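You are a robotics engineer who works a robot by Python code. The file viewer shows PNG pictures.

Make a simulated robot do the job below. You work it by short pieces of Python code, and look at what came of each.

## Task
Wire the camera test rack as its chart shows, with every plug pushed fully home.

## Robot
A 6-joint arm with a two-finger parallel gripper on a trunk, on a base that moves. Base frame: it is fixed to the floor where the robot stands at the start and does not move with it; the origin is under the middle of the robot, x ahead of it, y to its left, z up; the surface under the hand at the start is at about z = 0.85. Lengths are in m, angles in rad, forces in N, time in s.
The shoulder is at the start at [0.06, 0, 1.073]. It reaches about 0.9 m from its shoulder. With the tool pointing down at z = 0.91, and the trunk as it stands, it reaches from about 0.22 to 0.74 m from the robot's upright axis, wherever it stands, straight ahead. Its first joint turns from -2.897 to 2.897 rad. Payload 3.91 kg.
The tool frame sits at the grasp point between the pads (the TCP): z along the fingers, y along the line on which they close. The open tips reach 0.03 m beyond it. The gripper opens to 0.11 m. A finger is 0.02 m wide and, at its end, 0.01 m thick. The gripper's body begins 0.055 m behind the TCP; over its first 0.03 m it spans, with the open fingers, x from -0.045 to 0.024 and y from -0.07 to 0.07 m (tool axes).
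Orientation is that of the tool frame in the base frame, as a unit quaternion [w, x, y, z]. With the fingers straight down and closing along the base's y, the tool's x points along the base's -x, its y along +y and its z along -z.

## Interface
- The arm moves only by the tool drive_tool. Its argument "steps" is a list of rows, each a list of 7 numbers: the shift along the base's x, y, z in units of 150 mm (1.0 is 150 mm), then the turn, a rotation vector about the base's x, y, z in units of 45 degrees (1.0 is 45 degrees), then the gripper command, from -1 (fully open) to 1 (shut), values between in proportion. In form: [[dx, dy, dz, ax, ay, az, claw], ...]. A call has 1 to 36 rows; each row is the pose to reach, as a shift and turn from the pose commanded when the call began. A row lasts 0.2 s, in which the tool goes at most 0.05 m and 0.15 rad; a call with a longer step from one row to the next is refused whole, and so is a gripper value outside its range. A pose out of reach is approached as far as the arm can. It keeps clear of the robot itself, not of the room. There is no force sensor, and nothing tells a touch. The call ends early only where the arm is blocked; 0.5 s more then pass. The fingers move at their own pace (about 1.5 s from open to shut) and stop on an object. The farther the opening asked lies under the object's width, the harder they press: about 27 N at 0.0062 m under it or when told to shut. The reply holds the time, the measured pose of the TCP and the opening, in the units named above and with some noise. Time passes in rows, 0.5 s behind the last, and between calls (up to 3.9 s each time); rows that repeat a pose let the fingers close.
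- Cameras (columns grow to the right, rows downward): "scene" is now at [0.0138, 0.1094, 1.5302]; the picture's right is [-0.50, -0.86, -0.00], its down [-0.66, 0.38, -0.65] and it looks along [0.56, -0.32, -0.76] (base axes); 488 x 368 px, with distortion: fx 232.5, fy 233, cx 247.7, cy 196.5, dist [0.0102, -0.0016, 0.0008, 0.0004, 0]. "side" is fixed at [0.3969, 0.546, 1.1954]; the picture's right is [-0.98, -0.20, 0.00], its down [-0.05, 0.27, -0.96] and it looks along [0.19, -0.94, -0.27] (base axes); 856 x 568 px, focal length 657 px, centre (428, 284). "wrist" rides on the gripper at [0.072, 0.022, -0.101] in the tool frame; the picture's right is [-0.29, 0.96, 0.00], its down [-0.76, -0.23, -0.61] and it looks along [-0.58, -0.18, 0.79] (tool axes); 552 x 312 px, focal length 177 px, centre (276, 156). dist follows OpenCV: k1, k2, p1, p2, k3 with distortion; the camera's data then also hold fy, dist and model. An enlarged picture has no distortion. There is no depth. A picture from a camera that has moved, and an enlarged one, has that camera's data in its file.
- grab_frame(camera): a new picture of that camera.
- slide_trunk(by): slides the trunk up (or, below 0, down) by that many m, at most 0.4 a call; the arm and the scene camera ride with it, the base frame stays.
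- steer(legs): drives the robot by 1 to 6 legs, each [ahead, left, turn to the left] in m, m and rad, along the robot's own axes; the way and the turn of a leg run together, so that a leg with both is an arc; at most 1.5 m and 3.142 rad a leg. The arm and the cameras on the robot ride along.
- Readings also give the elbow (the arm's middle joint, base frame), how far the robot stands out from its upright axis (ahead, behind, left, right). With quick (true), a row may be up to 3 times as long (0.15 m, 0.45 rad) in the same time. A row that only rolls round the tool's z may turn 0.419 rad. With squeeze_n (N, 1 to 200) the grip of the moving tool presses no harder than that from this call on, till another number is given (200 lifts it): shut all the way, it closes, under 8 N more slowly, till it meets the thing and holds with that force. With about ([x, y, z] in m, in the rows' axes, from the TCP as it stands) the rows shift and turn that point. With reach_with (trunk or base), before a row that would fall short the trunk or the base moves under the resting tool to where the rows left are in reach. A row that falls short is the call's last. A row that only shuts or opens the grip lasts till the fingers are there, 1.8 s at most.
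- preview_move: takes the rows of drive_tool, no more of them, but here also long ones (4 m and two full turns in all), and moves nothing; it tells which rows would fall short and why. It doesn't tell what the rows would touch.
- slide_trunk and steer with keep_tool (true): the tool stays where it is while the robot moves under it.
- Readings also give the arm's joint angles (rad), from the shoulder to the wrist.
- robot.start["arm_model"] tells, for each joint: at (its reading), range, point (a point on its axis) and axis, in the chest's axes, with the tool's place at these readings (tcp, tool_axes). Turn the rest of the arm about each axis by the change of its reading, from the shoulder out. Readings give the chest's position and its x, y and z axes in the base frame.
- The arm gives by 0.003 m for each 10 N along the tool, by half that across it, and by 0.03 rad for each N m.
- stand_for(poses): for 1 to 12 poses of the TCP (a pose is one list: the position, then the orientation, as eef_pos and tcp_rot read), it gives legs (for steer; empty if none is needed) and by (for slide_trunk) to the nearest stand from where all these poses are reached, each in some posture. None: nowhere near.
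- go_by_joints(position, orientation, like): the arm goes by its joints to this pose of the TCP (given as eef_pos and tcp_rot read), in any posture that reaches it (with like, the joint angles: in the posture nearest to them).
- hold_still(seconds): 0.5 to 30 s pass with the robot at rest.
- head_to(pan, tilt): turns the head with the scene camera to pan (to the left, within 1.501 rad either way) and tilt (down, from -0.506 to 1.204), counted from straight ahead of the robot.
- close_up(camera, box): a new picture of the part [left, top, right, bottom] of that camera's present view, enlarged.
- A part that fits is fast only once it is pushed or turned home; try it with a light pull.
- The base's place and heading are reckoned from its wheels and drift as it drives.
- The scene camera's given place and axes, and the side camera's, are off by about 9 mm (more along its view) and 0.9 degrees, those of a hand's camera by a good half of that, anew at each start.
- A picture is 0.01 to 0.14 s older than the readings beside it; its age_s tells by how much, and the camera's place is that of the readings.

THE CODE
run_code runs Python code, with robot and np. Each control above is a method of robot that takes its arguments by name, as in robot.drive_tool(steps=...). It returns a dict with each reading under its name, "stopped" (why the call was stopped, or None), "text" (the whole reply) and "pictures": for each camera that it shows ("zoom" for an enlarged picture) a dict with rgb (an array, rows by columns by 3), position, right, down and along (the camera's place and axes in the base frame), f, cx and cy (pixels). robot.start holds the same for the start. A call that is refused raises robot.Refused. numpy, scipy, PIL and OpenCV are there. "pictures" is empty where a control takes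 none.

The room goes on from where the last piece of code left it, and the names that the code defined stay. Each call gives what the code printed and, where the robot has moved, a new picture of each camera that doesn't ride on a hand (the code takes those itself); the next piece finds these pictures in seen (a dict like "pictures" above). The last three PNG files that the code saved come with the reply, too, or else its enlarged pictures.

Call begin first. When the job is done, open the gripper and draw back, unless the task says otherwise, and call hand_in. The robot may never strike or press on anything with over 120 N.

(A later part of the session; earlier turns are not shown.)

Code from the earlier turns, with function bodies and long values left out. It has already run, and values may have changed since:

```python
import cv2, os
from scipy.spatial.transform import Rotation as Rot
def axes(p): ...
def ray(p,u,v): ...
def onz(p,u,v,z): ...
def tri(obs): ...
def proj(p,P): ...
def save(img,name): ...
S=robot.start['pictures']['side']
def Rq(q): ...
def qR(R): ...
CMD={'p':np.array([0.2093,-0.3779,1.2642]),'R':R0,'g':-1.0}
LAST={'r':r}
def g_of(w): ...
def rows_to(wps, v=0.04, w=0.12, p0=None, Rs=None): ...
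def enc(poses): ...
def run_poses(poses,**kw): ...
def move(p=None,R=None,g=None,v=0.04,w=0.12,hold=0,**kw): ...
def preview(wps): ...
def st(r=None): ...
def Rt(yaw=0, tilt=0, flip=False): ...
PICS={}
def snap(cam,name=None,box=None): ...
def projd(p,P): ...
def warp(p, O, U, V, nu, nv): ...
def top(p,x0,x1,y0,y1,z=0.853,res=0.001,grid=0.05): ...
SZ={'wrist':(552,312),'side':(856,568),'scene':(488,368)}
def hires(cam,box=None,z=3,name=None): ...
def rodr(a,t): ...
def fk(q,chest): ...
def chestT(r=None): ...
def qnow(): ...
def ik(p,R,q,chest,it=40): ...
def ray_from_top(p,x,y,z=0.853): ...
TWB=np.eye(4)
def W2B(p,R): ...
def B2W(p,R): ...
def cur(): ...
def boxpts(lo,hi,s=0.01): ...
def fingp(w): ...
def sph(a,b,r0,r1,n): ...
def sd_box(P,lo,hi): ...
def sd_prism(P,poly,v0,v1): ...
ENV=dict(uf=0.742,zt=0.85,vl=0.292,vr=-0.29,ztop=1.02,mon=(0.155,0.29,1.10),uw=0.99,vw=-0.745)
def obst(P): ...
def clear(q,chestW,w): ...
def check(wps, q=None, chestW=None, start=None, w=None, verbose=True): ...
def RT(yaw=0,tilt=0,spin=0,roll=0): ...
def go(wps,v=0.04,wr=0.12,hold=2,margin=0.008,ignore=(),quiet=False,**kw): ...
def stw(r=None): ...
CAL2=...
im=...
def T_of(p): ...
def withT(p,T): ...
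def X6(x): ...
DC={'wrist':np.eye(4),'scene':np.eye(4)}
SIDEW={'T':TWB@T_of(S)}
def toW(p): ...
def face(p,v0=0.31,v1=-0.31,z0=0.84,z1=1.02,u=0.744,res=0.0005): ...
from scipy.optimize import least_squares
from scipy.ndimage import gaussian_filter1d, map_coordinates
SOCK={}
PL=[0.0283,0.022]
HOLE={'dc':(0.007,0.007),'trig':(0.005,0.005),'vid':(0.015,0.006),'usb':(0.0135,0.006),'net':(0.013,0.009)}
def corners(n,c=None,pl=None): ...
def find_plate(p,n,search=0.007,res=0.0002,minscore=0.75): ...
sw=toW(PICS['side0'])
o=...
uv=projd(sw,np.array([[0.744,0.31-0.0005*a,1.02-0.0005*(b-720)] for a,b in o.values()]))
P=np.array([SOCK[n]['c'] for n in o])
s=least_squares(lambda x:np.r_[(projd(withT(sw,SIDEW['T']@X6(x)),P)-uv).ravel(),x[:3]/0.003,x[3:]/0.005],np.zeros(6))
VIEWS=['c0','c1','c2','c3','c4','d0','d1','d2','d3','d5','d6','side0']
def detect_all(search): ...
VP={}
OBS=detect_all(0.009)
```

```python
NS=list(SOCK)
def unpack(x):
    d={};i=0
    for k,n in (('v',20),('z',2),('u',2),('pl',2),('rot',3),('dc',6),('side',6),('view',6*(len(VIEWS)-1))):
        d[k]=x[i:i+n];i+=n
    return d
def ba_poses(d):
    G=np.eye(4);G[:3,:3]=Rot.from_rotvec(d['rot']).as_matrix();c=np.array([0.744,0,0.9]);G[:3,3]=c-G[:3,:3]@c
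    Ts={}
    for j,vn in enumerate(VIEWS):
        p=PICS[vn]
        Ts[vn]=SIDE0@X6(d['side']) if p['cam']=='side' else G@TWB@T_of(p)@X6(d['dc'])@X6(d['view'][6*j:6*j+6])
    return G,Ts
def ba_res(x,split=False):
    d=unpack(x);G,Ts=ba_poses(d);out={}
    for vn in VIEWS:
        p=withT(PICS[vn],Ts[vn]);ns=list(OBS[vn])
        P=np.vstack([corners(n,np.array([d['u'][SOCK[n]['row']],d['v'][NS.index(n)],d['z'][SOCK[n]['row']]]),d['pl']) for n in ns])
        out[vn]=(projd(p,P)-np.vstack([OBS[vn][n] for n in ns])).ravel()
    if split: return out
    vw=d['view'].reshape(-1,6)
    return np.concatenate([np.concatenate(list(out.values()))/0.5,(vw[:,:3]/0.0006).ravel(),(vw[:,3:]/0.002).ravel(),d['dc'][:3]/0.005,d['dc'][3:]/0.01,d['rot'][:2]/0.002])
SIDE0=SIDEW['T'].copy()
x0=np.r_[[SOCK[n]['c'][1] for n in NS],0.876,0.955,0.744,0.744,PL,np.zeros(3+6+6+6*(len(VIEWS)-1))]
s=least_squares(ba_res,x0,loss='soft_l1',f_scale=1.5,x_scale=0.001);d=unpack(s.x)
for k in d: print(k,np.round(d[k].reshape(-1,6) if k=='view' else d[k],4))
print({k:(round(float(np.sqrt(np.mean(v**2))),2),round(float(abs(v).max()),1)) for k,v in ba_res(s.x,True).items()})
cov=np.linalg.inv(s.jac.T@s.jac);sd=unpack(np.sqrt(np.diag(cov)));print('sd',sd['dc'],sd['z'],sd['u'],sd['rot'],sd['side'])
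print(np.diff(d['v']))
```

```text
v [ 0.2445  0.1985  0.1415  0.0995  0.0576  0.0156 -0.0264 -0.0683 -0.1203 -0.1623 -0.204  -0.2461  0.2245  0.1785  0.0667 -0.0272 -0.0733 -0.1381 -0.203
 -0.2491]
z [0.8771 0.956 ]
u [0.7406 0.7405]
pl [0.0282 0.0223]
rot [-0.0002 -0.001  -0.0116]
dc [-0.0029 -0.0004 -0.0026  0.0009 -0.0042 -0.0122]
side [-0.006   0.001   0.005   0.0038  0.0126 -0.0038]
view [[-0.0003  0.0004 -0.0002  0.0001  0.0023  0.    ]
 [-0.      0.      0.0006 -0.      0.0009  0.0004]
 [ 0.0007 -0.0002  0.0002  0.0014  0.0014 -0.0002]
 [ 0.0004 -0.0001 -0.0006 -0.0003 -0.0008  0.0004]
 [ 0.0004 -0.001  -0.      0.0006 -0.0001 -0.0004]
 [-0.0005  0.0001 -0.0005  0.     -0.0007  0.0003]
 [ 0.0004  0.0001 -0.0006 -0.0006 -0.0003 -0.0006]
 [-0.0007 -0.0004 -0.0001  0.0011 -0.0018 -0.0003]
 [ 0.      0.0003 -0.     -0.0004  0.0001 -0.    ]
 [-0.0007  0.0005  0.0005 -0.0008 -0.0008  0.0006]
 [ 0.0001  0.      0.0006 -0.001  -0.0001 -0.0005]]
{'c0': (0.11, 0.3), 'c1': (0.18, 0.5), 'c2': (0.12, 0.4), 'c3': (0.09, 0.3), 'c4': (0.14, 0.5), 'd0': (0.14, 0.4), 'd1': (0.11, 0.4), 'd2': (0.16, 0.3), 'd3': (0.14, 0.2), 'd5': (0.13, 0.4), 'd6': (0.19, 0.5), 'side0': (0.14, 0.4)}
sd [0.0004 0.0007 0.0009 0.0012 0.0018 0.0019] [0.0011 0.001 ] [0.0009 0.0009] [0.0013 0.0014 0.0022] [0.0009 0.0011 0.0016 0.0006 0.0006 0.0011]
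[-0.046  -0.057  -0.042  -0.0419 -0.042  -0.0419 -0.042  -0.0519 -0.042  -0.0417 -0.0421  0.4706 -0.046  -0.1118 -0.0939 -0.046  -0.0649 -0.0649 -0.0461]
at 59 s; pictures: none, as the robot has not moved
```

```python
G,Ts=ba_poses(d);TWB_old=TWB.copy()
for vn in PICS: PICS[vn]['TWB']=G@TWB
TWB=G@TWB;DC['wrist']=X6(d['dc']);SIDEW['T']=Ts['side0'];VP=Ts;PL=list(d['pl'])
for i,n in enumerate(NS): SOCK[n]['c']=np.array([0.7405,d['v'][i],d['z'][SOCK[n]['row']]])
ENV.update(uf=0.739,vl=0.277,vr=-0.275,ztop=1.003,mon=(0.135,0.27,1.10))
# nominal camera in tool frame (mean over the views), and calibrated one
Ms=[]
for vn in VIEWS[:-1]+['sv1','sv2','sv3','w1']:
    p=PICS[vn];Tt=np.eye(4);Tt[:3,:3]=Rq(p['tcp_rot']).as_matrix();Tt[:3,3]=p['eef_pos'];Ms.append(np.linalg.inv(Tt)@T_of(p))
TTCn=np.eye(4);TTCn[:3,3]=np.mean([m[:3,3] for m in Ms],0);TTCn[:3,:3]=Rot.from_matrix([m[:3,:3] for m in Ms]).mean().as_matrix()
TTC=TTCn@DC['wrist'];print(TTCn,TTC,np.std([m[:3,3] for m in Ms],0))
_snap=snap
def snap(cam,name=None,box=None):
    p=_snap(cam,name,box);p['TWB']=TWB.copy();return p
def toolT(pw): return T_of(pw)@np.linalg.inv(TTC)
def look(cam,P,rad,z=None,name=None):
    # enlarged picture round the table-frame point P, rad metres each way
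    if cam=='side': p0=toW(dict(S,cam='side'))
    elif cam=='wrist':
        pc,Rc=cur();T=np.eye(4);T[:3,:3]=Rc.as_matrix();T[:3,3]=pc;p0=withT(dict(f=177.2,cx=276.,cy=156.),T@TTC)
    else: p0=toW(snap('scene'))
    uv=projd(p0,np.array(P,float))[0];dep=(np.array(P)-p0['position'])@p0['along'];W,H=SZ[cam]
    hy=max(rad*p0['f']/dep,H/12);hx=hy*W/H
    x=np.clip(uv[0],hx,W-hx);y=np.clip(uv[1],hy,H-hy)
    return toW(snap(cam,name,[x-hx,y-hy,x+hx,y+hy]))
go([((0.50,0.10,1.0),RT(0,0),0.03),((0.48,0.06,0.93),RT(0,0))],hold=5)
pw=toW(hires('wrist',[92,0,460,208],6,'m1'))
save(top(pw,0.41,0.60,-0.07,0.19,z=0.862,res=0.00025,grid=0.02),'a.png')
def drawpts(im,p,P,col=(255,0,255),close=True):
    uv=projd(p,P)-0.5;cv2.polylines(im,[np.round(uv*16).astype(np.int32)],close,col,1,cv2.LINE_AA,4)
def tf(T,P): return np.asarray(P,float)@T[:3,:3].T+T[:3,3]
def draw_fingers(im,p,T,w):
    for s in (1,-1):
        for y in (w/2,w/2+0.01): drawpts(im,p,tf(T,[[-.01,s*y,0.0],[-.01,s*y,.03],[.01,s*y,.03],[.01,s*y,0.0]]),(255,255,0),False)
Tt=toolT(pw);w=LAST['r']['opening']
a=look('wrist',tf(Tt,[0,0,0.02]),0.025);b=look('side',tf(Tt,[0,0,0.02]),0.025)
ims=[]
for p in (a,b):
    im=p['rgb'].copy();draw_fingers(im,p,Tt,w);ims.append(cv2.resize(im,None,fx=568/im.shape[0],fy=568/im.shape[0]))
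save(np.hstack([ims[0][:,150:850],ims[1][:,150:700]]),'b.png')
```

```text
[[-0.2909 -0.7594 -0.582   0.0713]
 [ 0.9568 -0.2309 -0.1769  0.0215]
 [ 0.     -0.6083  0.7937 -0.1008]
 [ 0.      0.      0.      1.    ]] [[-0.284  -0.7634 -0.5801  0.074 ]
 [ 0.9588 -0.2193 -0.1807  0.0192]
 [ 0.0107 -0.6075  0.7942 -0.1027]
 [ 0.      0.      0.      1.    ]] [0.0009 0.0008 0.0006]
t 61.8 W [0.4794 0.0587 0.9289] err mm [-0.6 -1.3 -1.1] mrad [-2. -1. -3.] open 0.0301 chest 1.1427
at 62 s; pictures: scene, side, a.png, b.png
```

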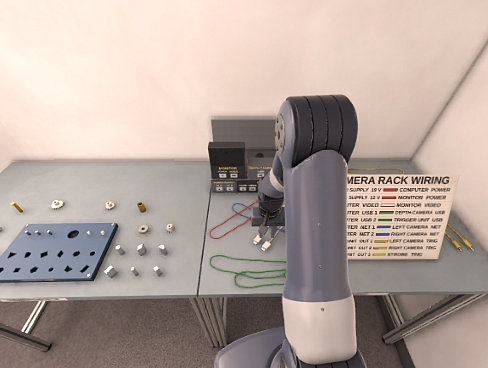

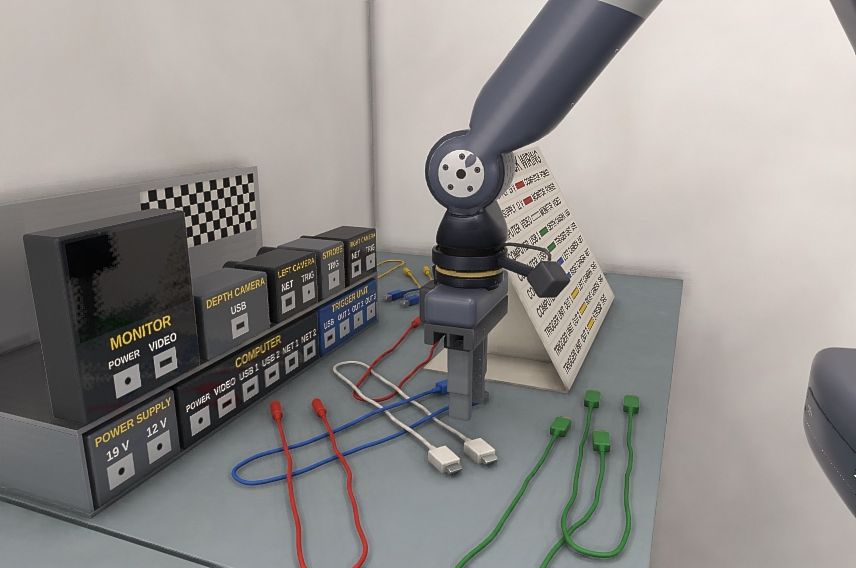

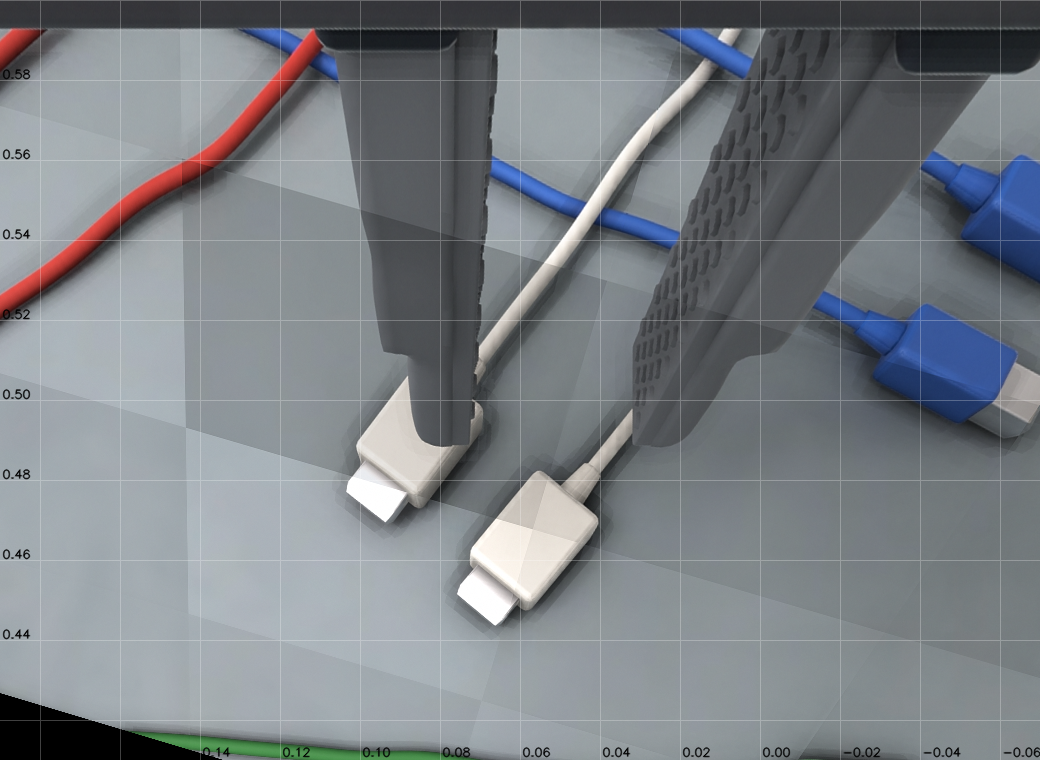

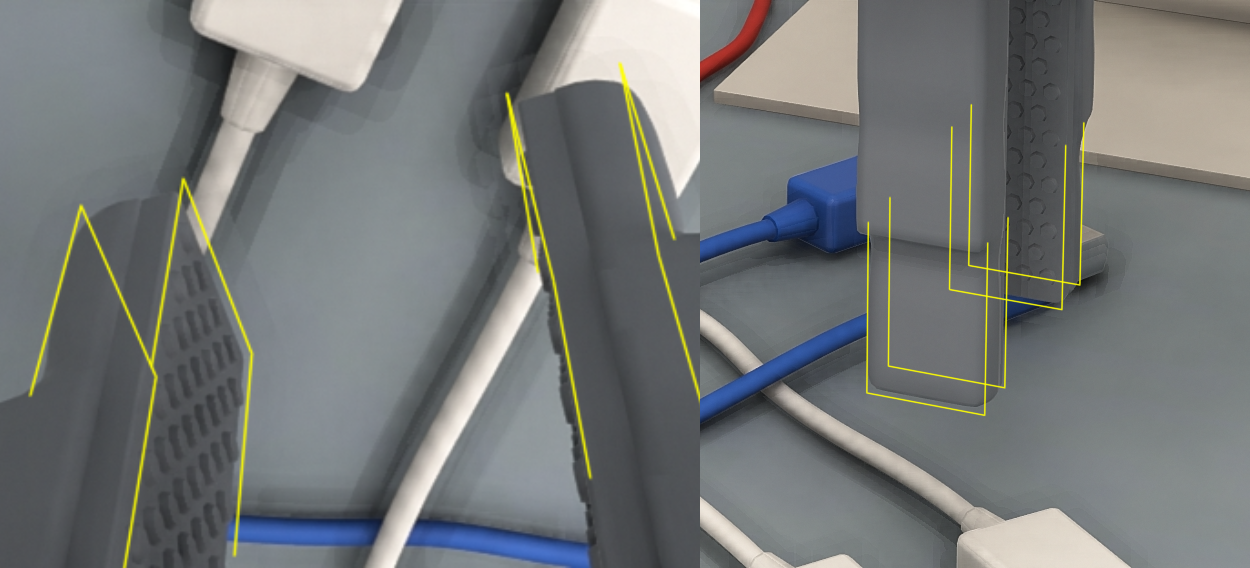

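```python
from scipy.spatial import ConvexHull
_oct=np.array([[1,0,0],[0,1,0],[0,0,1],[1,1,0],[1,0,1],[0,1,1],[1,1,1],[2,1,0],[1,2,0],[2,0,1],[1,0,2],[0,2,1],[0,1,2]],float);_oct/=np.linalg.norm(_oct,axis=1)[:,None]
_sg=np.array([[a,b,c] for a in(1,-1) for b in(1,-1) for c in(1,-1)],float)
def rbox(x0,x1,w,h,r):
    c=np.array([(x0+x1)/2,0,0]);hs=np.array([(x1-x0)/2,w/2,h/2])-r
    return (c+_sg[:,None,:]*(hs+r*_oct)[None]).reshape(-1,3)
_an=np.linspace(0,2*np.pi,32,endpoint=False)
def ring(x,d): return np.c_[np.full(32,x),d/2*np.cos(_an),d/2*np.sin(_an)]
def rect(x,w,h): return np.array([[x,w/2,h/2],[x,-w/2,h/2],[x,-w/2,-h/2],[x,w/2,-h/2]])
DIM={'vid':dict(L=.028,W=.019,H=.012,l=.010,w=.014,h=.0045,b=.004,i=.0012),
     'net':dict(L=.028,W=.017,H=.014,l=.012,w=.012,h=.008,b=.004,i=.0012),
     'usb':dict(L=.028,W=.017,H=.012,l=.011,w=.012,h=.0045,b=.004,i=.0012),
     'dc':dict(L=.028,W=.013,l=.010,w=.0055,b=.003,i=.001),
     'trig':dict(L=.028,W=.013,l=.012,w=.004,b=.003,i=.001)}
def parts(k,D=None):
    D=D or DIM[k];L,W,l,w,b,i=D['L'],D['W'],D['l'],D['w'],D['b'],D['i']
    if 'H' in D:
        return [rbox(-L,0,W,D['H'],0.0015),np.vstack([rect(-0.001,w,D['h']),rect(l-b,w,D['h']),rect(l,w-2*i,D['h']-2*i)]),np.vstack([ring(-L+0.001,0.0075),ring(-L-0.009,0.0058)])]
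    r=0.0012
    return [np.vstack([ring(0,W-2*r),ring(-0.3*r,W-0.6*r),ring(-r,W),ring(-L+r,W),ring(-L+0.3*r,W-0.6*r),ring(-L,W-2*r)]),np.vstack([ring(-0.001,w),ring(l-b,w),ring(l,w-2*i)]),np.vstack([ring(-L+0.001,0.0075),ring(-L-0.009,0.0058)])]
def hull_eq(P): 
    e=ConvexHull(P).equations; return np.unique(np.round(e,6),axis=0)
def hit(eq,o,P,infl=0.0):
    # does the segment o->P pass through the convex solid
    dirs=P-o;a=dirs@eq[:,:3].T;b=-(eq[:,:3]@o+eq[:,3]-infl)
    with np.errstate(divide='ignore',invalid='ignore'): t=b/a
    t0=np.where(a<0,t,-np.inf).max(1);t1=np.where(a>0,t,np.inf).min(1)
    return (t0<t1)&(t0<1)&(t1>0)
def finger_solids(Tt,w):
    out=[]
    for s in(1,-1):
        for (z0,z1,th) in((0.0,0.0295,0.010),(-0.06,0.005,0.016)):
            out.append(hull_eq(tf(Tt,[[x,s*y,z] for x in(-.0102,.0102) for y in(w/2,w/2+th) for z in(z0,z1)])))
    out.append(hull_eq(tf(Tt,[[x,y,z] for x in(-.026,.026) for y in(-.072,.072) for z in(-.11,-.053)])))
    return out
def feat(p,k):
    key='_f'+k
    if key not in p:
        I=cv2.GaussianBlur(p['rgb'].astype(np.float32),(0,0),0.7);s=I.sum(2)+40;lum=np.log(s)
        R_,G_,B_=I[...,0],I[...,1],I[...,2]
        f={'dc':(R_-G_)/s*2.5,'usb':(G_-R_)/s*4,'net':(B_-R_)/s*2.5,'trig':(R_-B_)/s*3,'vid':lum*0.8+(R_-B_)/s*8}[k]
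        p[key]=(f,lum)
    return p[key]
def sil_samples(p,k,T,D,occ,step_mm=0.7,use=(0,1)):
    Ps=parts(k,D);Pw=[tf(T,P) for P in Ps];eqs=[hull_eq(P) for P in Pw];o=p['position'];out=[];H,W=p['rgb'].shape[:2]
    ppm=p['f']/((T[:3,3]-o)@p['along'])/1000
    for a in use:
        uv=projd(p,Pw[a]);h=ConvexHull(uv).vertices;h2=np.roll(h,-1);ln=np.linalg.norm(uv[h2]-uv[h],axis=1);cs=np.r_[0,np.cumsum(ln)]
        ss=np.arange(0.3,cs[-1],step_mm*ppm*(0.6 if a==1 else 1));e=np.searchsorted(cs,ss)-1;t=(ss-cs[e])/ln[e];i,j=h[e],h2[e]
        P=Pw[a][i]*(1-t[:,None])+Pw[a][j]*t[:,None];tg=(uv[j]-uv[i])/ln[e][:,None];n=np.c_[tg[:,1],-tg[:,0]]
        q=projd(p,P);ok=(q[:,0]>3)&(q[:,0]<W-3)&(q[:,1]>3)&(q[:,1]<H-3)
        for b in range(3):
            if b!=a: ok&=~hit(eqs[b],o,P,0.0004)
        if a==0: ok&=~hit(eqs[2],o,o+(P-o)*1.2,0.0005)
        for eq in occ: ok&=~hit(eq,o,P,0.0009)
        out.append((a,i[ok],j[ok],t[ok],q[ok],n[ok]))
    return out,ppm
def sil_match(p,k,smp,ppm,rng_mm):
    f,lum=feat(p,k);res=[];R=max(2.5,rng_mm*ppm);ds=np.arange(-np.ceil(R)-3,np.ceil(R)+3.1,0.5)
    for a,i,j,t,q,n in smp:
        if len(i)==0: continue
        tg=np.c_[-n[:,1],n[:,0]];pr=0
        for off in(-1.2,0,1.2):
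            X=q[:,None,:]+tg[:,None,:]*off+n[:,None,:]*ds[None,:,None]-0.5
            pr=pr+map_coordinates(f if a==0 else lum,[X[...,1],X[...,0]],order=1,mode='nearest')/3
        g=-gaussian_filter1d(pr,1.6,axis=1,order=1)*2
        g=g if a==0 else np.abs(g)
        sc=np.minimum(g,0.25+0.2*(g-0.25))*np.exp(-0.5*(ds/R)**2*1.5)*(abs(ds)<=R);m=sc.argmax(1).clip(1,len(ds)-2);kk=np.arange(len(m))
        y0,y1,y2=g[kk,m-1],g[kk,m],g[kk,m+1];e=ds[m]+0.5*np.clip(0.5*(y0-y2)/(y0-2*y1+y2-1e-9),-1,1)
        ok=(y1>(0.03 if a==0 else 0.02))&(y1>=y0-0.01)&(y1>=y2-0.01)
        res.append((a,i[ok],j[ok],t[ok],(q+n*e[:,None])[ok],n[ok],np.clip(y1[ok]/0.08,0.3,1)))
    return res
def fit_plug(views,k,T0,prior=None,dims=(),rngs=(2.5,1.5,1.0,0.6,0.4),D=None,use=(0,1),shift=None):
    # views: list of (picture in table frame, occluders); prior(T,D)-> residuals; shift: sd (m) of a free offset per view
    D=dict(D or DIM[k]);T=T0.copy();nv=len(views);sh=np.zeros((nv,3))
    for rg in rngs:
        Ms=[]
        for vi,(p,occ) in enumerate(views):
            Tv=T.copy();Tv[:3,3]+=sh[vi];smp,ppm=sil_samples(p,k,Tv,D,occ,use=use);Ms.append((p,ppm,sil_match(p,k,smp,ppm,rg)))
        def un(x):
            Dn=dict(D)
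            for n_,v in zip(dims,x[6:]): Dn[n_]=D[n_]+v
            return T@X6(x[:6]),Dn,(sh+x[6+len(dims):].reshape(nv,3) if shift else sh)
        def res(x,split=False):
            Tn,Dn,sn=un(x);Pw=[tf(Tn,P) for P in parts(k,Dn)];out=[]
            for vi,(p,ppm,M) in enumerate(Ms):
                o=[((projd(p,Pw[a][i]*(1-t[:,None])+Pw[a][j]*t[:,None]+sn[vi])-q)*n).sum(1)/ppm*(1 if split else w_) for a,i,j,t,q,n,w_ in M if len(i)]
                out.append(np.concatenate(o) if o else np.zeros(0))
            if split: return out
            r=np.concatenate(out)/(0.12*max(1,rg*1.5));r=np.sign(r)*np.sqrt(np.log1p(r*r))*0.7
            return np.r_[r,prior(Tn,Dn) if prior else [],x[:3]/0.01,x[3:6]/0.5,[(Dn[n_]-DIM[k][n_])/0.003 for n_ in dims],(sn/shift).ravel() if shift else []]
        s=least_squares(res,np.zeros(6+len(dims)+(3*nv if shift else 0)),x_scale=np.r_[[1e-3]*3,[0.03]*3,[1e-3]*(len(dims)+(3*nv if shift else 0))],max_nfev=15,diff_step=None)
        rr=res(s.x,True);T,D,sh=un(s.x)
    info=[(len(r_),int((abs(r_)<0.25).sum()),round(float(np.median(abs(r_))),2) if len(r_) else None) for r_ in rr]
    cov=np.linalg.inv(s.jac.T@s.jac)
    return dict(T=T,D=D,info=info,Ms=Ms,sh=sh,cov=cov[:6,:6],k=k)
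def overlay(p,k,T,D=None,M=None,size=420,rad=0.028,ctr=(-0.008,0,0),extra=None):
    c=tf(T,ctr);uv=projd(p,c)[0];ppm=p['f']/((c-p['position'])@p['along']);s=size/(2*rad*ppm)
    fl=-1 if p['down'][2]>0 else 1
    A=np.array([[s*fl,0,size/2-s*fl*uv[0]],[0,s*fl,size/2-s*fl*uv[1]]]);A2=A.copy();A2[:,2]+=0.5*s*fl-0.5
    im=cv2.warpAffine(np.ascontiguousarray(p['rgb']),A2,(size,size),flags=cv2.INTER_CUBIC)
    def m(uv): return np.round((uv@A[:,:2].T+A[:,2]-0.5)*16).astype(np.int32)
    ov=im.copy()
    if k:
        for P in parts(k,D)[:2]:
            q=projd(p,tf(T,P));cv2.polylines(ov,[m(q[ConvexHull(q).vertices])],True,(0,255,255),1,cv2.LINE_AA,4)
    for P in (extra or []): cv2.polylines(ov,[m(projd(p,P))],True,(255,0,255),1,cv2.LINE_AA,4)
    return cv2.addWeighted(im,0.35,ov,0.65,0)
def showfit(F,name='a.png',**kw):
    ims=[]
    for vi,(p,ppm,M) in enumerate(F['Ms']):
        Tv=F['T'].copy();Tv[:3,3]+=F['sh'][vi];ims.append(overlay(p,F['k'],Tv,F['D'],**kw))
    im=np.hstack(ims)
    if name: save(im,name)
    return im
def PT(u,v,z,yaw,pitch=0,roll=0):
    T=np.eye(4);T[:3,:3]=Rot.from_euler('ZYX',[yaw,pitch,roll],degrees=True).as_matrix();T[:3,3]=(u,v,z);return T
def pp(T): return 'pos %s yaw/pitch/roll %s'%(np.round(T[:3,3],4),np.round(Rot.from_matrix(T[:3,:3]).as_euler('ZYX',degrees=True),1))
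def wview(P,rad=0.03):
    p=look('wrist',P,rad);return (p,finger_solids(toolT(p),LAST['r']['opening']))
G0={'vid':PT(0.4555,0.0655,0.856,143),'net':PT(0.501,-0.052,0.857,-118)}
VW={k:[] for k in G0}
for wp in [((0.50,0.03,0.95),RT(0,0),0.11),((0.50,0.05,0.95),RT(-70,10)),((0.47,0.04,0.96),RT(40,5))]:
    go([wp],hold=5)
    for k in G0: VW[k].append(wview(tf(G0[k],[-0.008,0,0])))
go([((0.50,0.15,1.05),RT(0,0))])
for k in G0: VW[k].append((look('side',tf(G0[k],[-0.008,0,0]),0.03),[]))
save(np.vstack([np.hstack([overlay(p,k,G0[k],size=350) for p,o in VW[k]]) for k in G0]),'a.png')
```

```text
t 63.9 W [0.5    0.0307 0.9489] err mm [ 0.   0.7 -1.1] mrad [-0.  1. -3.] open 0.11 chest 1.1427
t 67.2 W [0.4999 0.0506 0.9505] err mm [-0.1  0.6  0.5] mrad [-0. -2. -1.] open 0.11 chest 1.1427
t 71.7 W [0.47   0.0397 0.9598] err mm [ 0.  -0.3 -0.2] mrad [-1. -1. -1.] open 0.11 chest 1.1427
t 73.6 W [0.4992 0.1503 1.0491] err mm [-0.8  0.3 -0.9] mrad [-3.  5. -3.] open 0.11 chest 1.1427
at 74 s; pictures: scene, side, a.png
```

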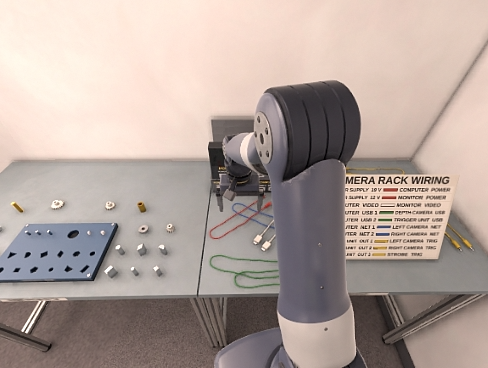

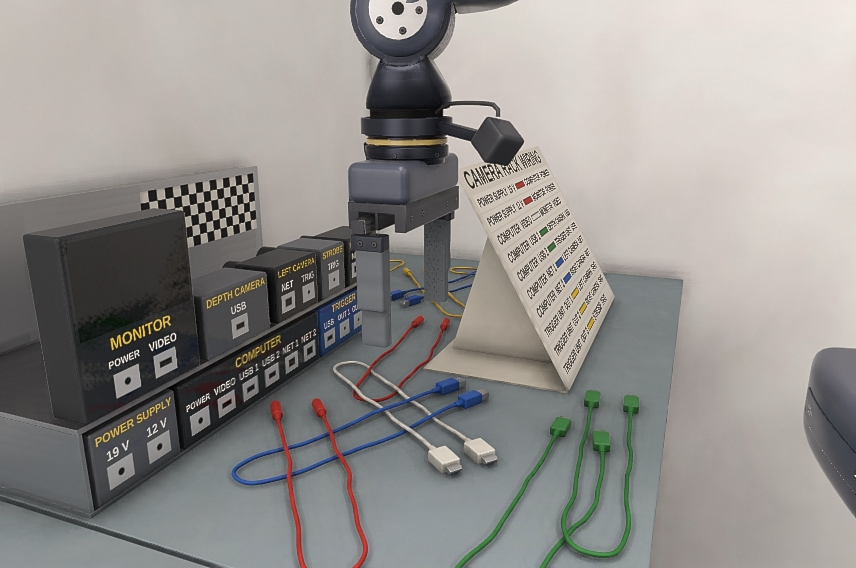

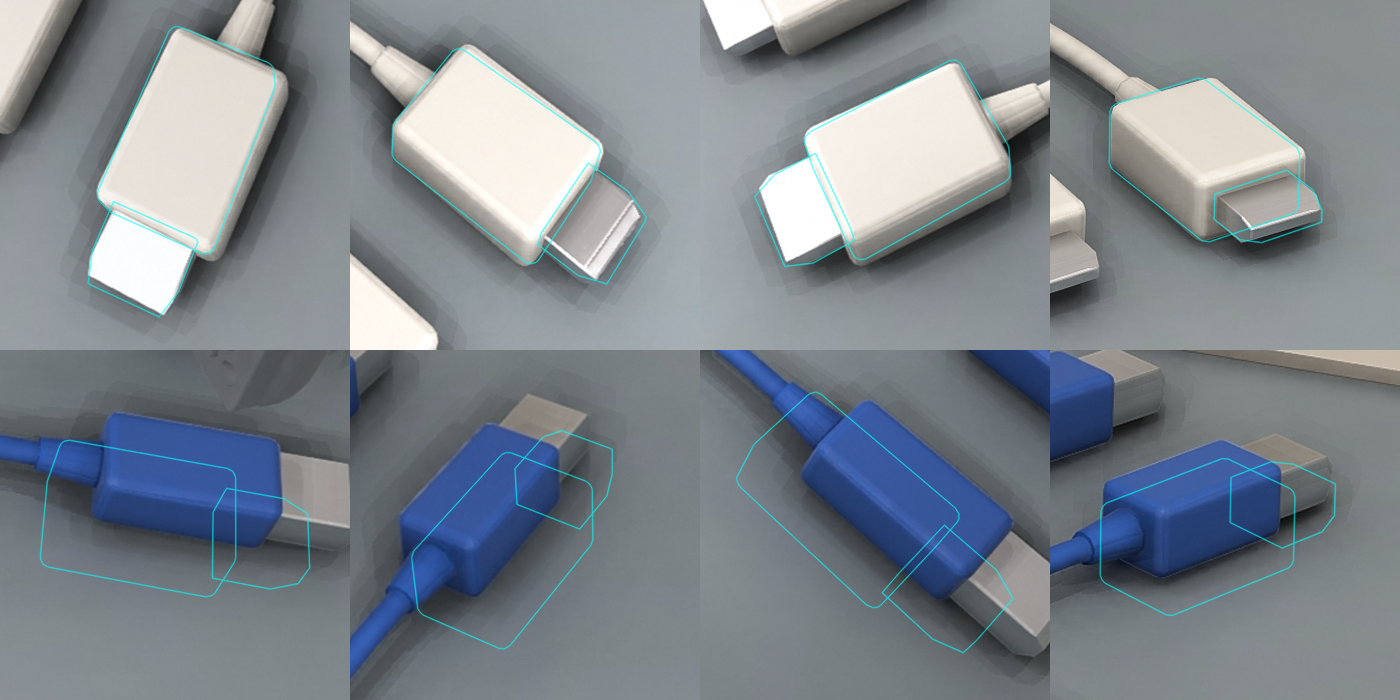

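```python
for k in DIM: DIM[k].update(b=0.002,i=0.0012)
def coarse(view,k,T0,span=0.012,dyaw=(-20,-10,0,10,20)):
    p,occ=view;f,_=feat(p,k);best=(-9,None);P=parts(k)[0];ppm=p['f']/((T0[:3,3]-p['position'])@p['along'])/1000
    for a in dyaw:
        T=T0@PT(-0.014,0,0,a)@PT(0.014,0,0,0);q=projd(p,tf(T,P));h=q[ConvexHull(q).vertices];o=np.floor(h.min(0)-3*ppm-2);sz=np.ceil(h.max(0)+3*ppm+2-o).astype(int)
        m=np.zeros((sz[1],sz[0]),np.uint8);cv2.fillConvexPoly(m,np.round(h-o-0.5).astype(np.int32),1);kk=int(2*ppm)*2+1
        ring_=cv2.dilate(m,cv2.getStructuringElement(cv2.MORPH_ELLIPSE,(kk,kk)))-m;t=(m/m.sum()-ring_/ring_.sum()).astype(np.float32)
        R=int(span*1000*ppm);pad=R+max(sz)+50;fp=cv2.copyMakeBorder(f,pad,pad,pad,pad,cv2.BORDER_CONSTANT,value=float(np.median(f)))
        x0,y0=int(o[0])+pad-R,int(o[1])+pad-R
        sc=cv2.matchTemplate(fp[y0:y0+sz[1]+2*R,x0:x0+sz[0]+2*R],t,cv2.TM_CCORR);_,s,_,loc=cv2.minMaxLoc(sc)
        if s>best[0]:
            c=tf(T,[-0.014,0,0]);uv=projd(p,c)[0]+np.array(loc)-R;Tn=T.copy();Tn[:3,3]+=onz(p,*uv,c[2])-c;best=(s,Tn)
    return best[1]
def flatprior(T,D): 
    return np.array([T[2,0]/0.03,T[2,1]/0.03])
ims=[]
for k in G0:
    T=coarse(VW[k][1],k,G0[k]);F=fit_plug(VW[k],k,T,flatprior,dims=('L','W','H','l','w','h','b','i'),shift=0.0007,rngs=(2.5,2,1.5,1,0.6,0.4,0.4))
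    print(k,pp(F['T']),{a:round(b*1000,2) for a,b in F['D'].items()},F['info'],F['sh']*1000, 'table',F['T'][2,3]-F['D']['H']/2);ims.append(showfit(F,None,size=350));G0[k]=F['T']
save(np.vstack(ims),'a.png')
```

```text
vid pos [0.4553 0.0654 0.8568] yaw/pitch/roll [140.4   0.2   0.4] {'L': np.float64(27.73), 'W': np.float64(20.87), 'H': np.float64(11.42), 'l': np.float64(8.98), 'w': np.float64(14.06), 'h': np.float64(4.33), 'b': np.float64(1.79), 'i': np.float64(1.06)} [(174, 173, 0.03), (175, 169, 0.03), (171, 170, 0.02), (144, 139, 0.03)] [[-0.6497 -0.4267  1.7098]
 [ 0.5755  0.1994 -0.6568]
 [-0.1659  0.0626 -0.3236]
 [ 0.2474  0.1654 -0.7321]] table 0.8510845623060809
net pos [ 0.5065 -0.0624  0.8569] yaw/pitch/roll [-113.9   -1.1    2.6] {'L': np.float64(27.49), 'W': np.float64(15.23), 'H': np.float64(11.74), 'l': np.float64(12.78), 'w': np.float64(9.22), 'h': np.float64(2.56), 'b': np.float64(2.0), 'i': np.float64(-0.53)} [(134, 114, 0.09), (121, 87, 0.12), (113, 92, 0.1), (83, 79, 0.08)] [[ 0.0554 -0.7673  0.4957]
 [ 0.1901  0.0568 -0.5267]
 [-0.159   0.7259  0.0831]
 [-0.088  -0.0078 -0.0508]] table 0.8510036076567978
at 74 s; pictures: a.png
```

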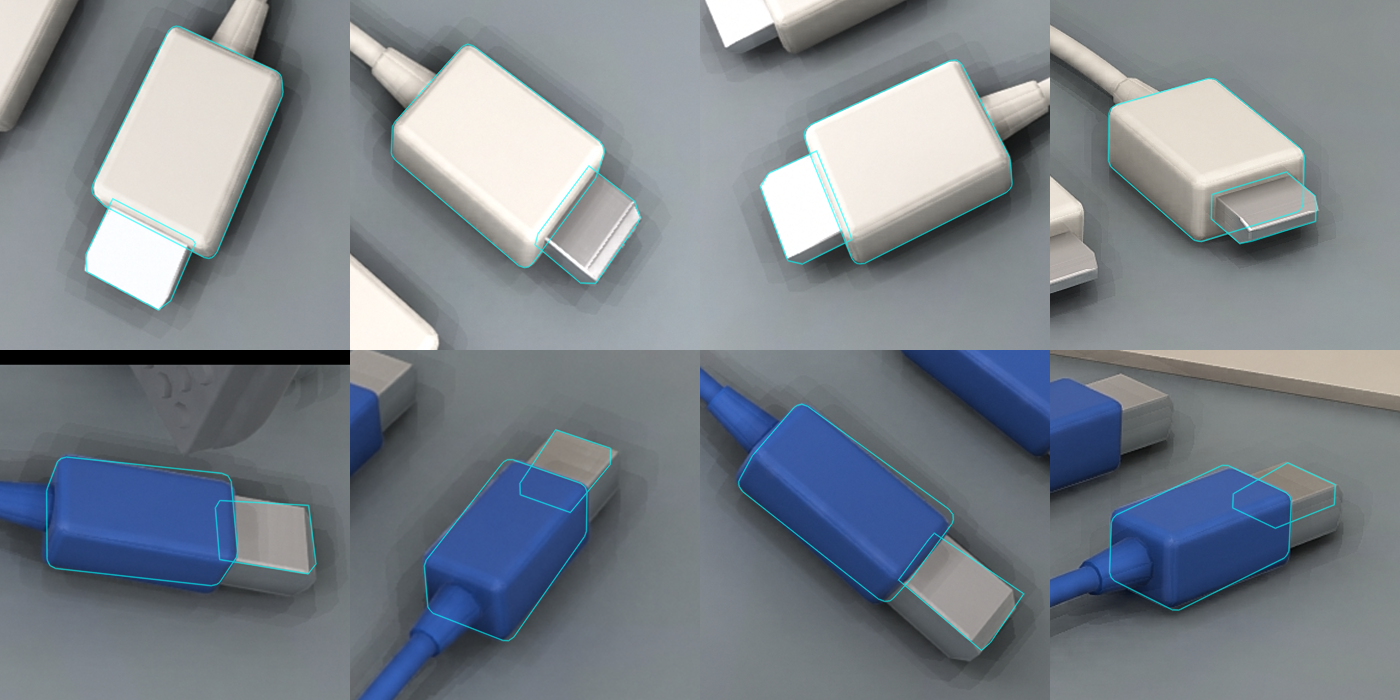

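```python
DIM['vid'].update(L=.0278,W=.0209,H=.0115,l=.009,w=.014,h=.0044,b=.0019,i=.0011)
DIM['net'].update(W=.0145,H=.012,w=.0117,h=.008,l=.013)
ZT=0.851;ENV['zt']=ZT
def fitdims(k,T):
    bd=('L','W','H') if 'H' in DIM[k] else ('L','W')
    pr=flatprior if 'H' in DIM[k] else (lambda T,D: np.array([T[2,0]/0.03,T[2,1]/0.003]))
    F=fit_plug(VW[k],k,T,pr,dims=bd,shift=0.0007,rngs=(2.5,2,1.5,1,0.6,0.4),use=(0,))
    print(k,pp(F['T']),{a:round(float(b)*1000,2) for a,b in F['D'].items()},F['info'],'table',F['T'][2,3]-F['D'].get('H',F['D']['W'])/2);return F
F=fitdims('net',G0['net']);ims=[showfit(F,None,size=350)];FN=F
a=toW(PICS['sv1'])
Gb=lambda x,y: (TWB@np.array([x,y,0.857,1]))[:2]
G0['dc']=PT(*Gb(0.672,-0.105),0.857,-60+10.6);G0['usb']=PT(*Gb(0.388,-0.113),0.857,-100+10.6)
print(pp(G0['dc']),pp(G0['usb']))
VW['dc']=[];VW['usb']=[]
for wp in [((0.66,0.05,0.95),RT(0,5),0.11),((0.66,0.04,0.95),RT(-75,10)),((0.65,0.04,0.95),RT(35,5))]:
    go([wp],hold=5);VW['dc'].append(wview(tf(G0['dc'],[-0.008,0,0]),0.035))
go([((0.50,0.05,0.98),RT(0,0))])
for wp in [((0.42,0.0,0.95),RT(0,0),0.11),((0.41,0.01,0.95),RT(-85,5)),((0.41,0.01,0.95),RT(-45,-5))]:
    go([wp],hold=5);VW['usb'].append(wview(tf(G0['usb'],[-0.008,0,0]),0.035))
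go([((0.52,0.18,1.08),RT(0,0))])
for k in ('dc','usb'):
    VW[k].append((look('side',tf(G0[k],[-0.008,0,0]),0.03),[]))
    F=fitdims(k,coarse(VW[k][1],k,G0[k]));ims.append(showfit(F,None,size=350));G0[k]=F['T']
save(np.vstack(ims),'a.png')
```

```text
net pos [ 0.5052 -0.0611  0.8571] yaw/pitch/roll [-116.8    1.4   -0.5] {'L': 27.46, 'W': 14.45, 'H': 12.47, 'l': 13.0, 'w': 11.7, 'h': 8.0, 'b': 2.0, 'i': 1.2} [(114, 114, 0.03), (109, 109, 0.02), (115, 115, 0.01), (105, 105, 0.01)] table 0.8508973392741769
pos [0.6799 0.0294 0.857 ] yaw/pitch/roll [-49.4   0.    0. ] pos [ 0.4023 -0.0308  0.857 ] yaw/pitch/roll [-89.4   0.    0. ]
t 75.8 W [0.6605 0.0502 0.9512] err mm [0.5 0.2 1.2] mrad [-0. -2. -1.] open 0.11 chest 1.1427
Traceback (most recent call last):
  File "code22", line 17, in <module>
    go([wp],hold=5);VW['dc'].append(wview(tf(G0['dc'],[-0.008,0,0]),0.035))
    ~~^^^^^^^^^^^^^
  File "code13", line 58, in go
    if bad or c['e']>0.002 or c['dq']>0.6: raise RuntimeError('unsafe path %s ikerr %.4f dq %.2f q %s'%(bad,c['e'],c['dq'],np.round(c['q'],2)))
                                           ^^^^^^^^^^^^^^^^^^^^^^^^^^^^^^^^^^^^^^^^^^^^^^^^^^^^^^^^^^^^^^^^^^^^^^^^^^^^^^^^^^^^^^^^^^^^^^^^^^^^
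RuntimeError: unsafe path {'hand-rack': 6.4} ikerr 0.0000 dq 0.11 q [ 0.1   1.1   0.96 -0.2   1.06  1.49]
at 76 s; pictures: scene, side, 187_zoom.png
```

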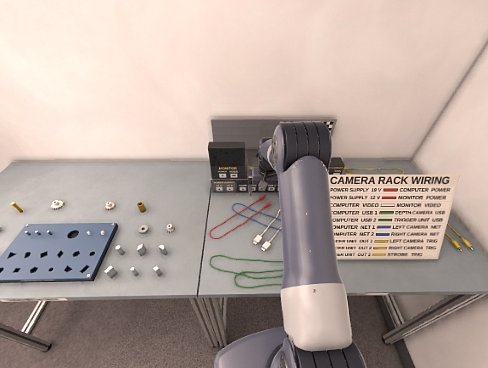

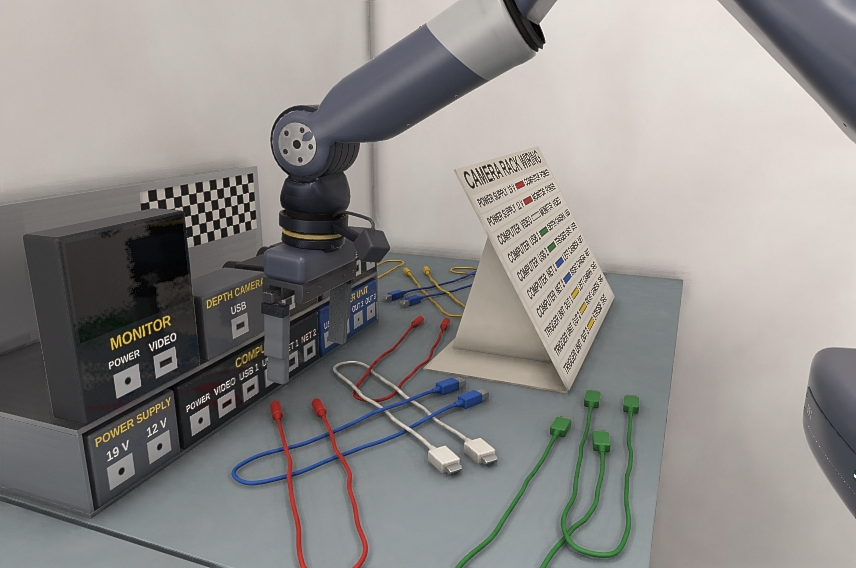

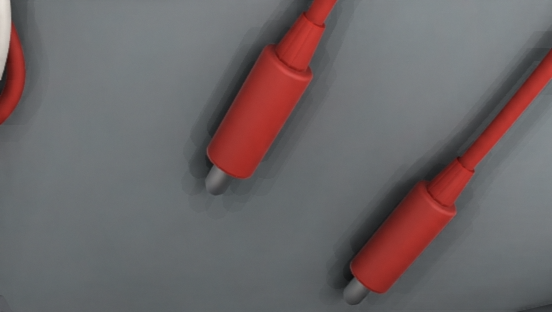

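```python
print(pp(G0['dc']))
for wp in [((0.64,0.05,0.95),RT(-70,10)),((0.64,0.04,0.95),RT(35,5))]:
    go([wp],hold=5);VW['dc'].append(wview(tf(G0['dc'],[-0.008,0,0]),0.035))
go([((0.50,0.05,0.98),RT(0,0))])
for wp in [((0.42,0.0,0.95),RT(0,0),0.11),((0.41,0.01,0.95),RT(-85,5)),((0.41,0.01,0.95),RT(-45,-5))]:
    go([wp],hold=5);VW['usb'].append(wview(tf(G0['usb'],[-0.008,0,0]),0.035))
go([((0.52,0.22,1.12),RT(0,0))])
for k in ('dc','usb'):
    VW[k].append((look('side',tf(G0[k],[-0.008,0,0]),0.03),[]))
    F=fitdims(k,coarse(VW[k][1],k,G0[k]));ims.append(showfit(F,None,size=350));G0[k]=F['T']
save(np.vstack(ims),'a.png')
```

```text
pos [0.6799 0.0294 0.857 ] yaw/pitch/roll [-49.4   0.    0. ]
t 79.1 W [0.6409 0.0494 0.9508] err mm [ 0.9 -0.6  0.8] mrad [-5.  5. -2.] open 0.11 chest 1.1427
t 83.4 W [0.6399 0.0404 0.9499] err mm [-0.1  0.4 -0.1] mrad [-1.  0.  0.] open 0.11 chest 1.1427
t 85.2 W [0.4998 0.0498 0.9806] err mm [-0.2 -0.2  0.6] mrad [ 1.  3. -1.] open 0.11 chest 1.1427
t 86.9 W [0.4189 0.0017 0.9495] err mm [-1.1  1.7 -0.5] mrad [1. 3. 1.] open 0.11 chest 1.1427
t 90.6 W [0.4078 0.0097 0.9497] err mm [-2.2 -0.3 -0.3] mrad [-1.  0.  2.] open 0.11 chest 1.1427
t 92.9 W [0.4087 0.0094 0.9499] err mm [-1.3 -0.6 -0.1] mrad [ 2. -3. -5.] open 0.11 chest 1.1427
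t 95.2 W [0.519  0.2186 1.1195] err mm [-1.  -1.4 -0.5] mrad [ 1.  3. -3.] open 0.11 chest 1.1435
dc pos [0.6754 0.0241 0.8555] yaw/pitch/roll [-47.    1.2  -0. ] {'L': 28.69, 'W': 11.79, 'l': 10.0, 'w': 5.5, 'b': 2.0, 'i': 1.2} [(103, 103, 0.04), (100, 100, 0.02), (99, 99, 0.03), (75, 75, 0.03)] table 0.8496063499883693
usb pos [ 0.4    -0.0402  0.8541] yaw/pitch/roll [-93.6   0.3  -0.3] {'L': 27.51, 'W': 16.53, 'H': 9.58, 'l': 11.0, 'w': 12.0, 'h': 4.5, 'b': 2.0, 'i': 1.2} [(117, 117, 0.03), (115, 115, 0.03), (99, 99, 0.02), (95, 95, 0.03)] table 0.8492664087233001
at 95 s; pictures: scene, side, a.png
```

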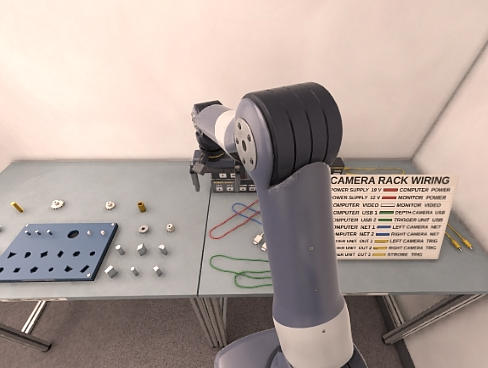

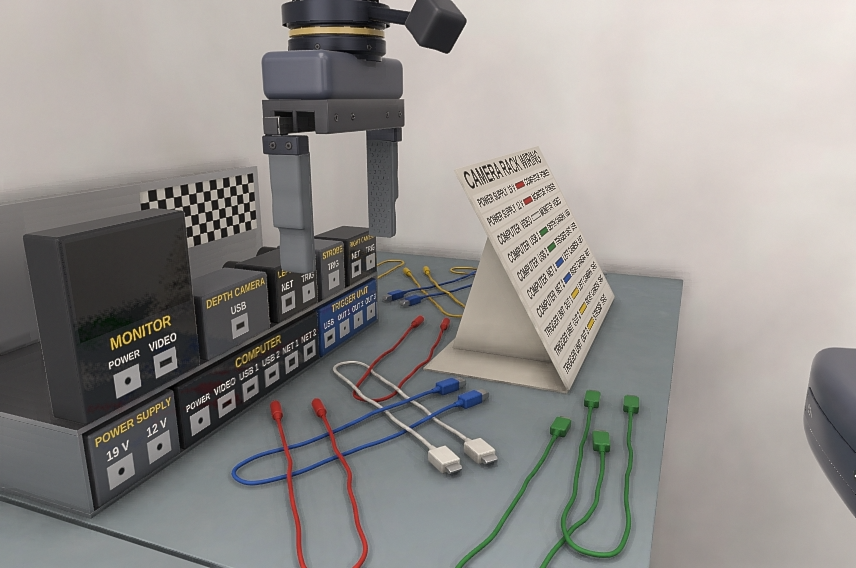

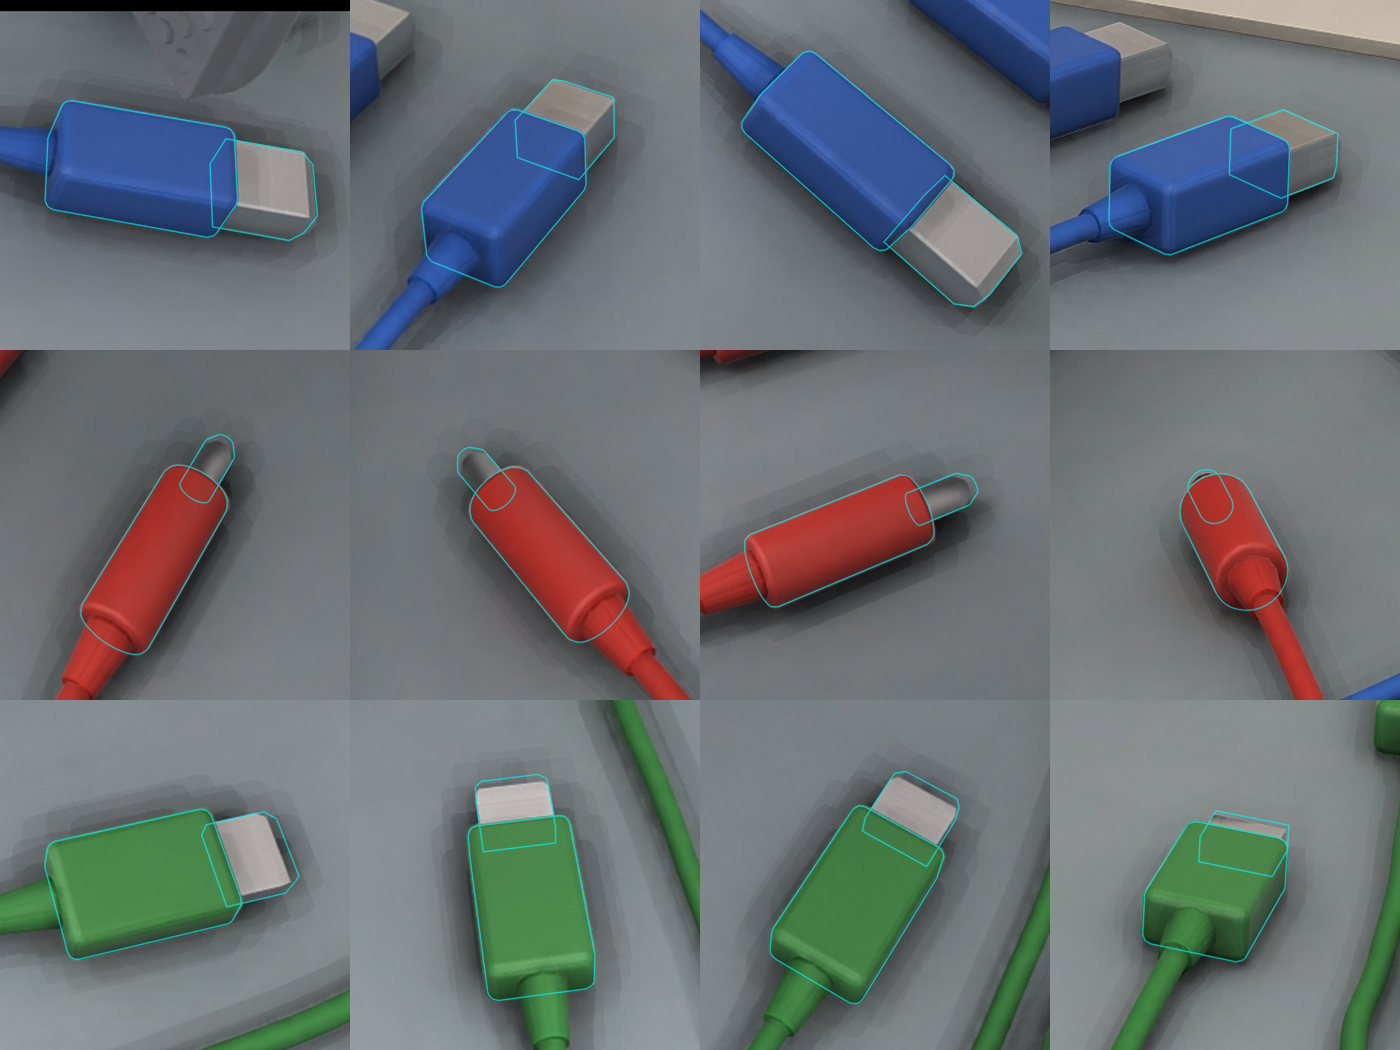

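```python
DIM['net'].update(L=.0275,W=.0145,H=.0125);DIM['dc'].update(L=.0287,W=.0118,l=.0095);DIM['usb'].update(L=.0275,W=.0165,H=.0096,l=.010)
ZT=0.8503;ENV['zt']=ZT
PLUGGED={}
def hz(k): return DIM[k].get('H',DIM[k]['W'])/2
def TT(p,R): 
    T=np.eye(4);T[:3,:3]=R.as_matrix();T[:3,3]=p;return T
def pr_(T): return T[:3,3].copy(),Rot.from_matrix(T[:3,:3])
def yawof(T): return float(np.degrees(np.arctan2(T[1,0],T[0,0])))
def grasp_pose(T,tilt=20,d=0.019,dz=0.0003):
    y=yawof(T);R=RT(y,tilt);P=T[:3,3]-d*np.array([np.cos(np.radians(y)),np.sin(np.radians(y)),0]);P[2]=ZT+0.01*abs(np.sin(np.radians(tilt)))+dz
    return P-0.03*R.as_matrix()[:,2],R
def plug_solids(k,T): return [hull_eq(tf(T,P)) for P in parts(k)]
def plugged_solids(): 
    return [e for n in PLUGGED for e in plug_solids(SOCK[n]['k'],PT(*SOCK[n]['c'],0))]
def fit_cam(p,occ,sp=0.0012,sr=0.003,rngs=(3,1.5,0.8,0.5),names=None):
    # place of the camera from the edges of the socket plates
    T0=T_of(p);T=T0.copy();I=cv2.GaussianBlur(p['rgb'][...,:2].astype(np.float32).mean(2),(0,0),0.6);H,W=I.shape
    P=[];N=[];Tg=[]
    for n in (names or SOCK):
        c=corners(n)
        for a,b in zip(c,np.roll(c,-1,0)):
            t=(b-a)/np.linalg.norm(b-a);nn=(a+b)/2-SOCK[n]['c'];nn/=np.linalg.norm(nn)
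            for s in np.linspace(0.1,0.9,9): P.append(a+(b-a)*s);N.append(nn);Tg.append(t)
    P,N,Tg=map(np.array,(P,N,Tg));q=projd(p,P);ok=(q[:,0]>8)&(q[:,0]<W-8)&(q[:,1]>8)&(q[:,1]<H-8)
    for eq in occ: ok&=~hit(eq,p['position'],P-[0.0012,0,0],0.001)
    P,N,Tg=P[ok],N[ok],Tg[ok]
    if len(P)<10: return T0,(0,0,None)
    for rg in rngs:
        pc=withT(p,T);q=projd(pc,P);tg=projd(pc,P+Tg*1e-3)-q;tg/=np.linalg.norm(tg,axis=1)[:,None];n=np.c_[tg[:,1],-tg[:,0]]
        o=projd(pc,P+N*1e-3)-q;n*=np.sign((o*n).sum(1))[:,None];ppm=np.median(p['f']/((P-T[:3,3])@T[:3,2]))/1000;R=max(1.5,rg*ppm);ds=np.arange(-np.ceil(R)-3,np.ceil(R)+3.1,0.5)
        X=q[:,None,:]+n[:,None,:]*ds[None,:,None]-0.5;pr=map_coordinates(I,[X[...,1],X[...,0]],order=1,mode='nearest');g=-gaussian_filter1d(pr,1.3,axis=1,order=1)*2
        m=(np.minimum(g,20+0.1*g)*np.exp(-0.5*(ds/R)**2)*(abs(ds)<=R)).argmax(1).clip(1,len(ds)-2);k=np.arange(len(m));y0,y1,y2=g[k,m-1],g[k,m],g[k,m+1]
        e=ds[m]+0.5*np.clip(0.5*(y0-y2)/(y0-2*y1+y2-1e-9),-1,1);ok=y1>6;Q=q+n*e[:,None]
        def res(x,raw=False):
            r=((projd(withT(p,T0@X6(x)),P[ok])-Q[ok])*n[ok]).sum(1)/ppm
            if raw: return r
            r=r/(0.12*max(1,rg*1.5));return np.r_[np.sign(r)*np.sqrt(np.log1p(r*r)),x[:3]/sp,x[3:]/sr]
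        D_=np.linalg.inv(T0)@T;s=least_squares(res,np.r_[D_[:3,3],Rot.from_matrix(D_[:3,:3]).as_rotvec()],x_scale=[1e-3]*3+[5e-3]*3,max_nfev=20);T=T0@X6(s.x)
    r=res(s.x,True);return T,(len(P),int((abs(r)<0.25).sum()),round(float(np.median(abs(r))),2))
def lying_prior(k,sz=0.001):
    return lambda T,D: np.array([(T[2,3]-0.014*T[2,0]-ZT-hz(k))/sz,T[2,0]/0.03,T[2,1]/(0.03 if 'H' in D else 0.003)])
def see_plug(k,T0,span=0.012,dyaw=(-20,-10,0,10,20),side=False,name='a.png',sz=0.001):
    v=[wview(tf(T0,[-0.008,0,0]),0.038)];T=coarse(v[0],k,T0,span,dyaw) if span else T0
    if side: v.append((look('side',tf(T0,[-0.008,0,0]),0.03),v[0][1]))
    F=fit_plug(v,k,T,lying_prior(k,sz),use=(0,),shift=0.0007 if side else None)
    print('plug',k,pp(F['T']),F['info'],'dz %.1f'%((F['T'][2,3]-0.014*F['T'][2,0]-ZT-hz(k))*1000))
    F['Tt']=toolT(v[0][0]);F['img']=showfit(F,name,rad=0.036);return F
UP=np.array([0,0,1.])
p,R=grasp_pose(G0['dc']);check([(p+0.03*UP,R,0.028),(p,R)])
go([((0.60,0.08,0.98),R,0.028),(p+0.025*UP,R)],hold=4)
F=see_plug('dc',G0['dc'],span=0,side=True)
```

```text
check: ikerr 0.0000 dq 0.07 lim 0.79 {'fing-table': 0, 'hand-rack': 27} q [ 0.05  1.15  1.14 -0.45  0.7   1.28]
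t 98.3 W [0.656  0.0475 0.9084] err mm [0.6 2.  1.2] mrad [-3. -2. -2.] open 0.0284 chest 1.1435
plug dc pos [0.6752 0.0239 0.8558] yaw/pitch/roll [-46.9   1.    0. ] [(95, 95, 0.04), (76, 76, 0.02)] dz -0.2
at 98 s; pictures: scene, side, a.png
```

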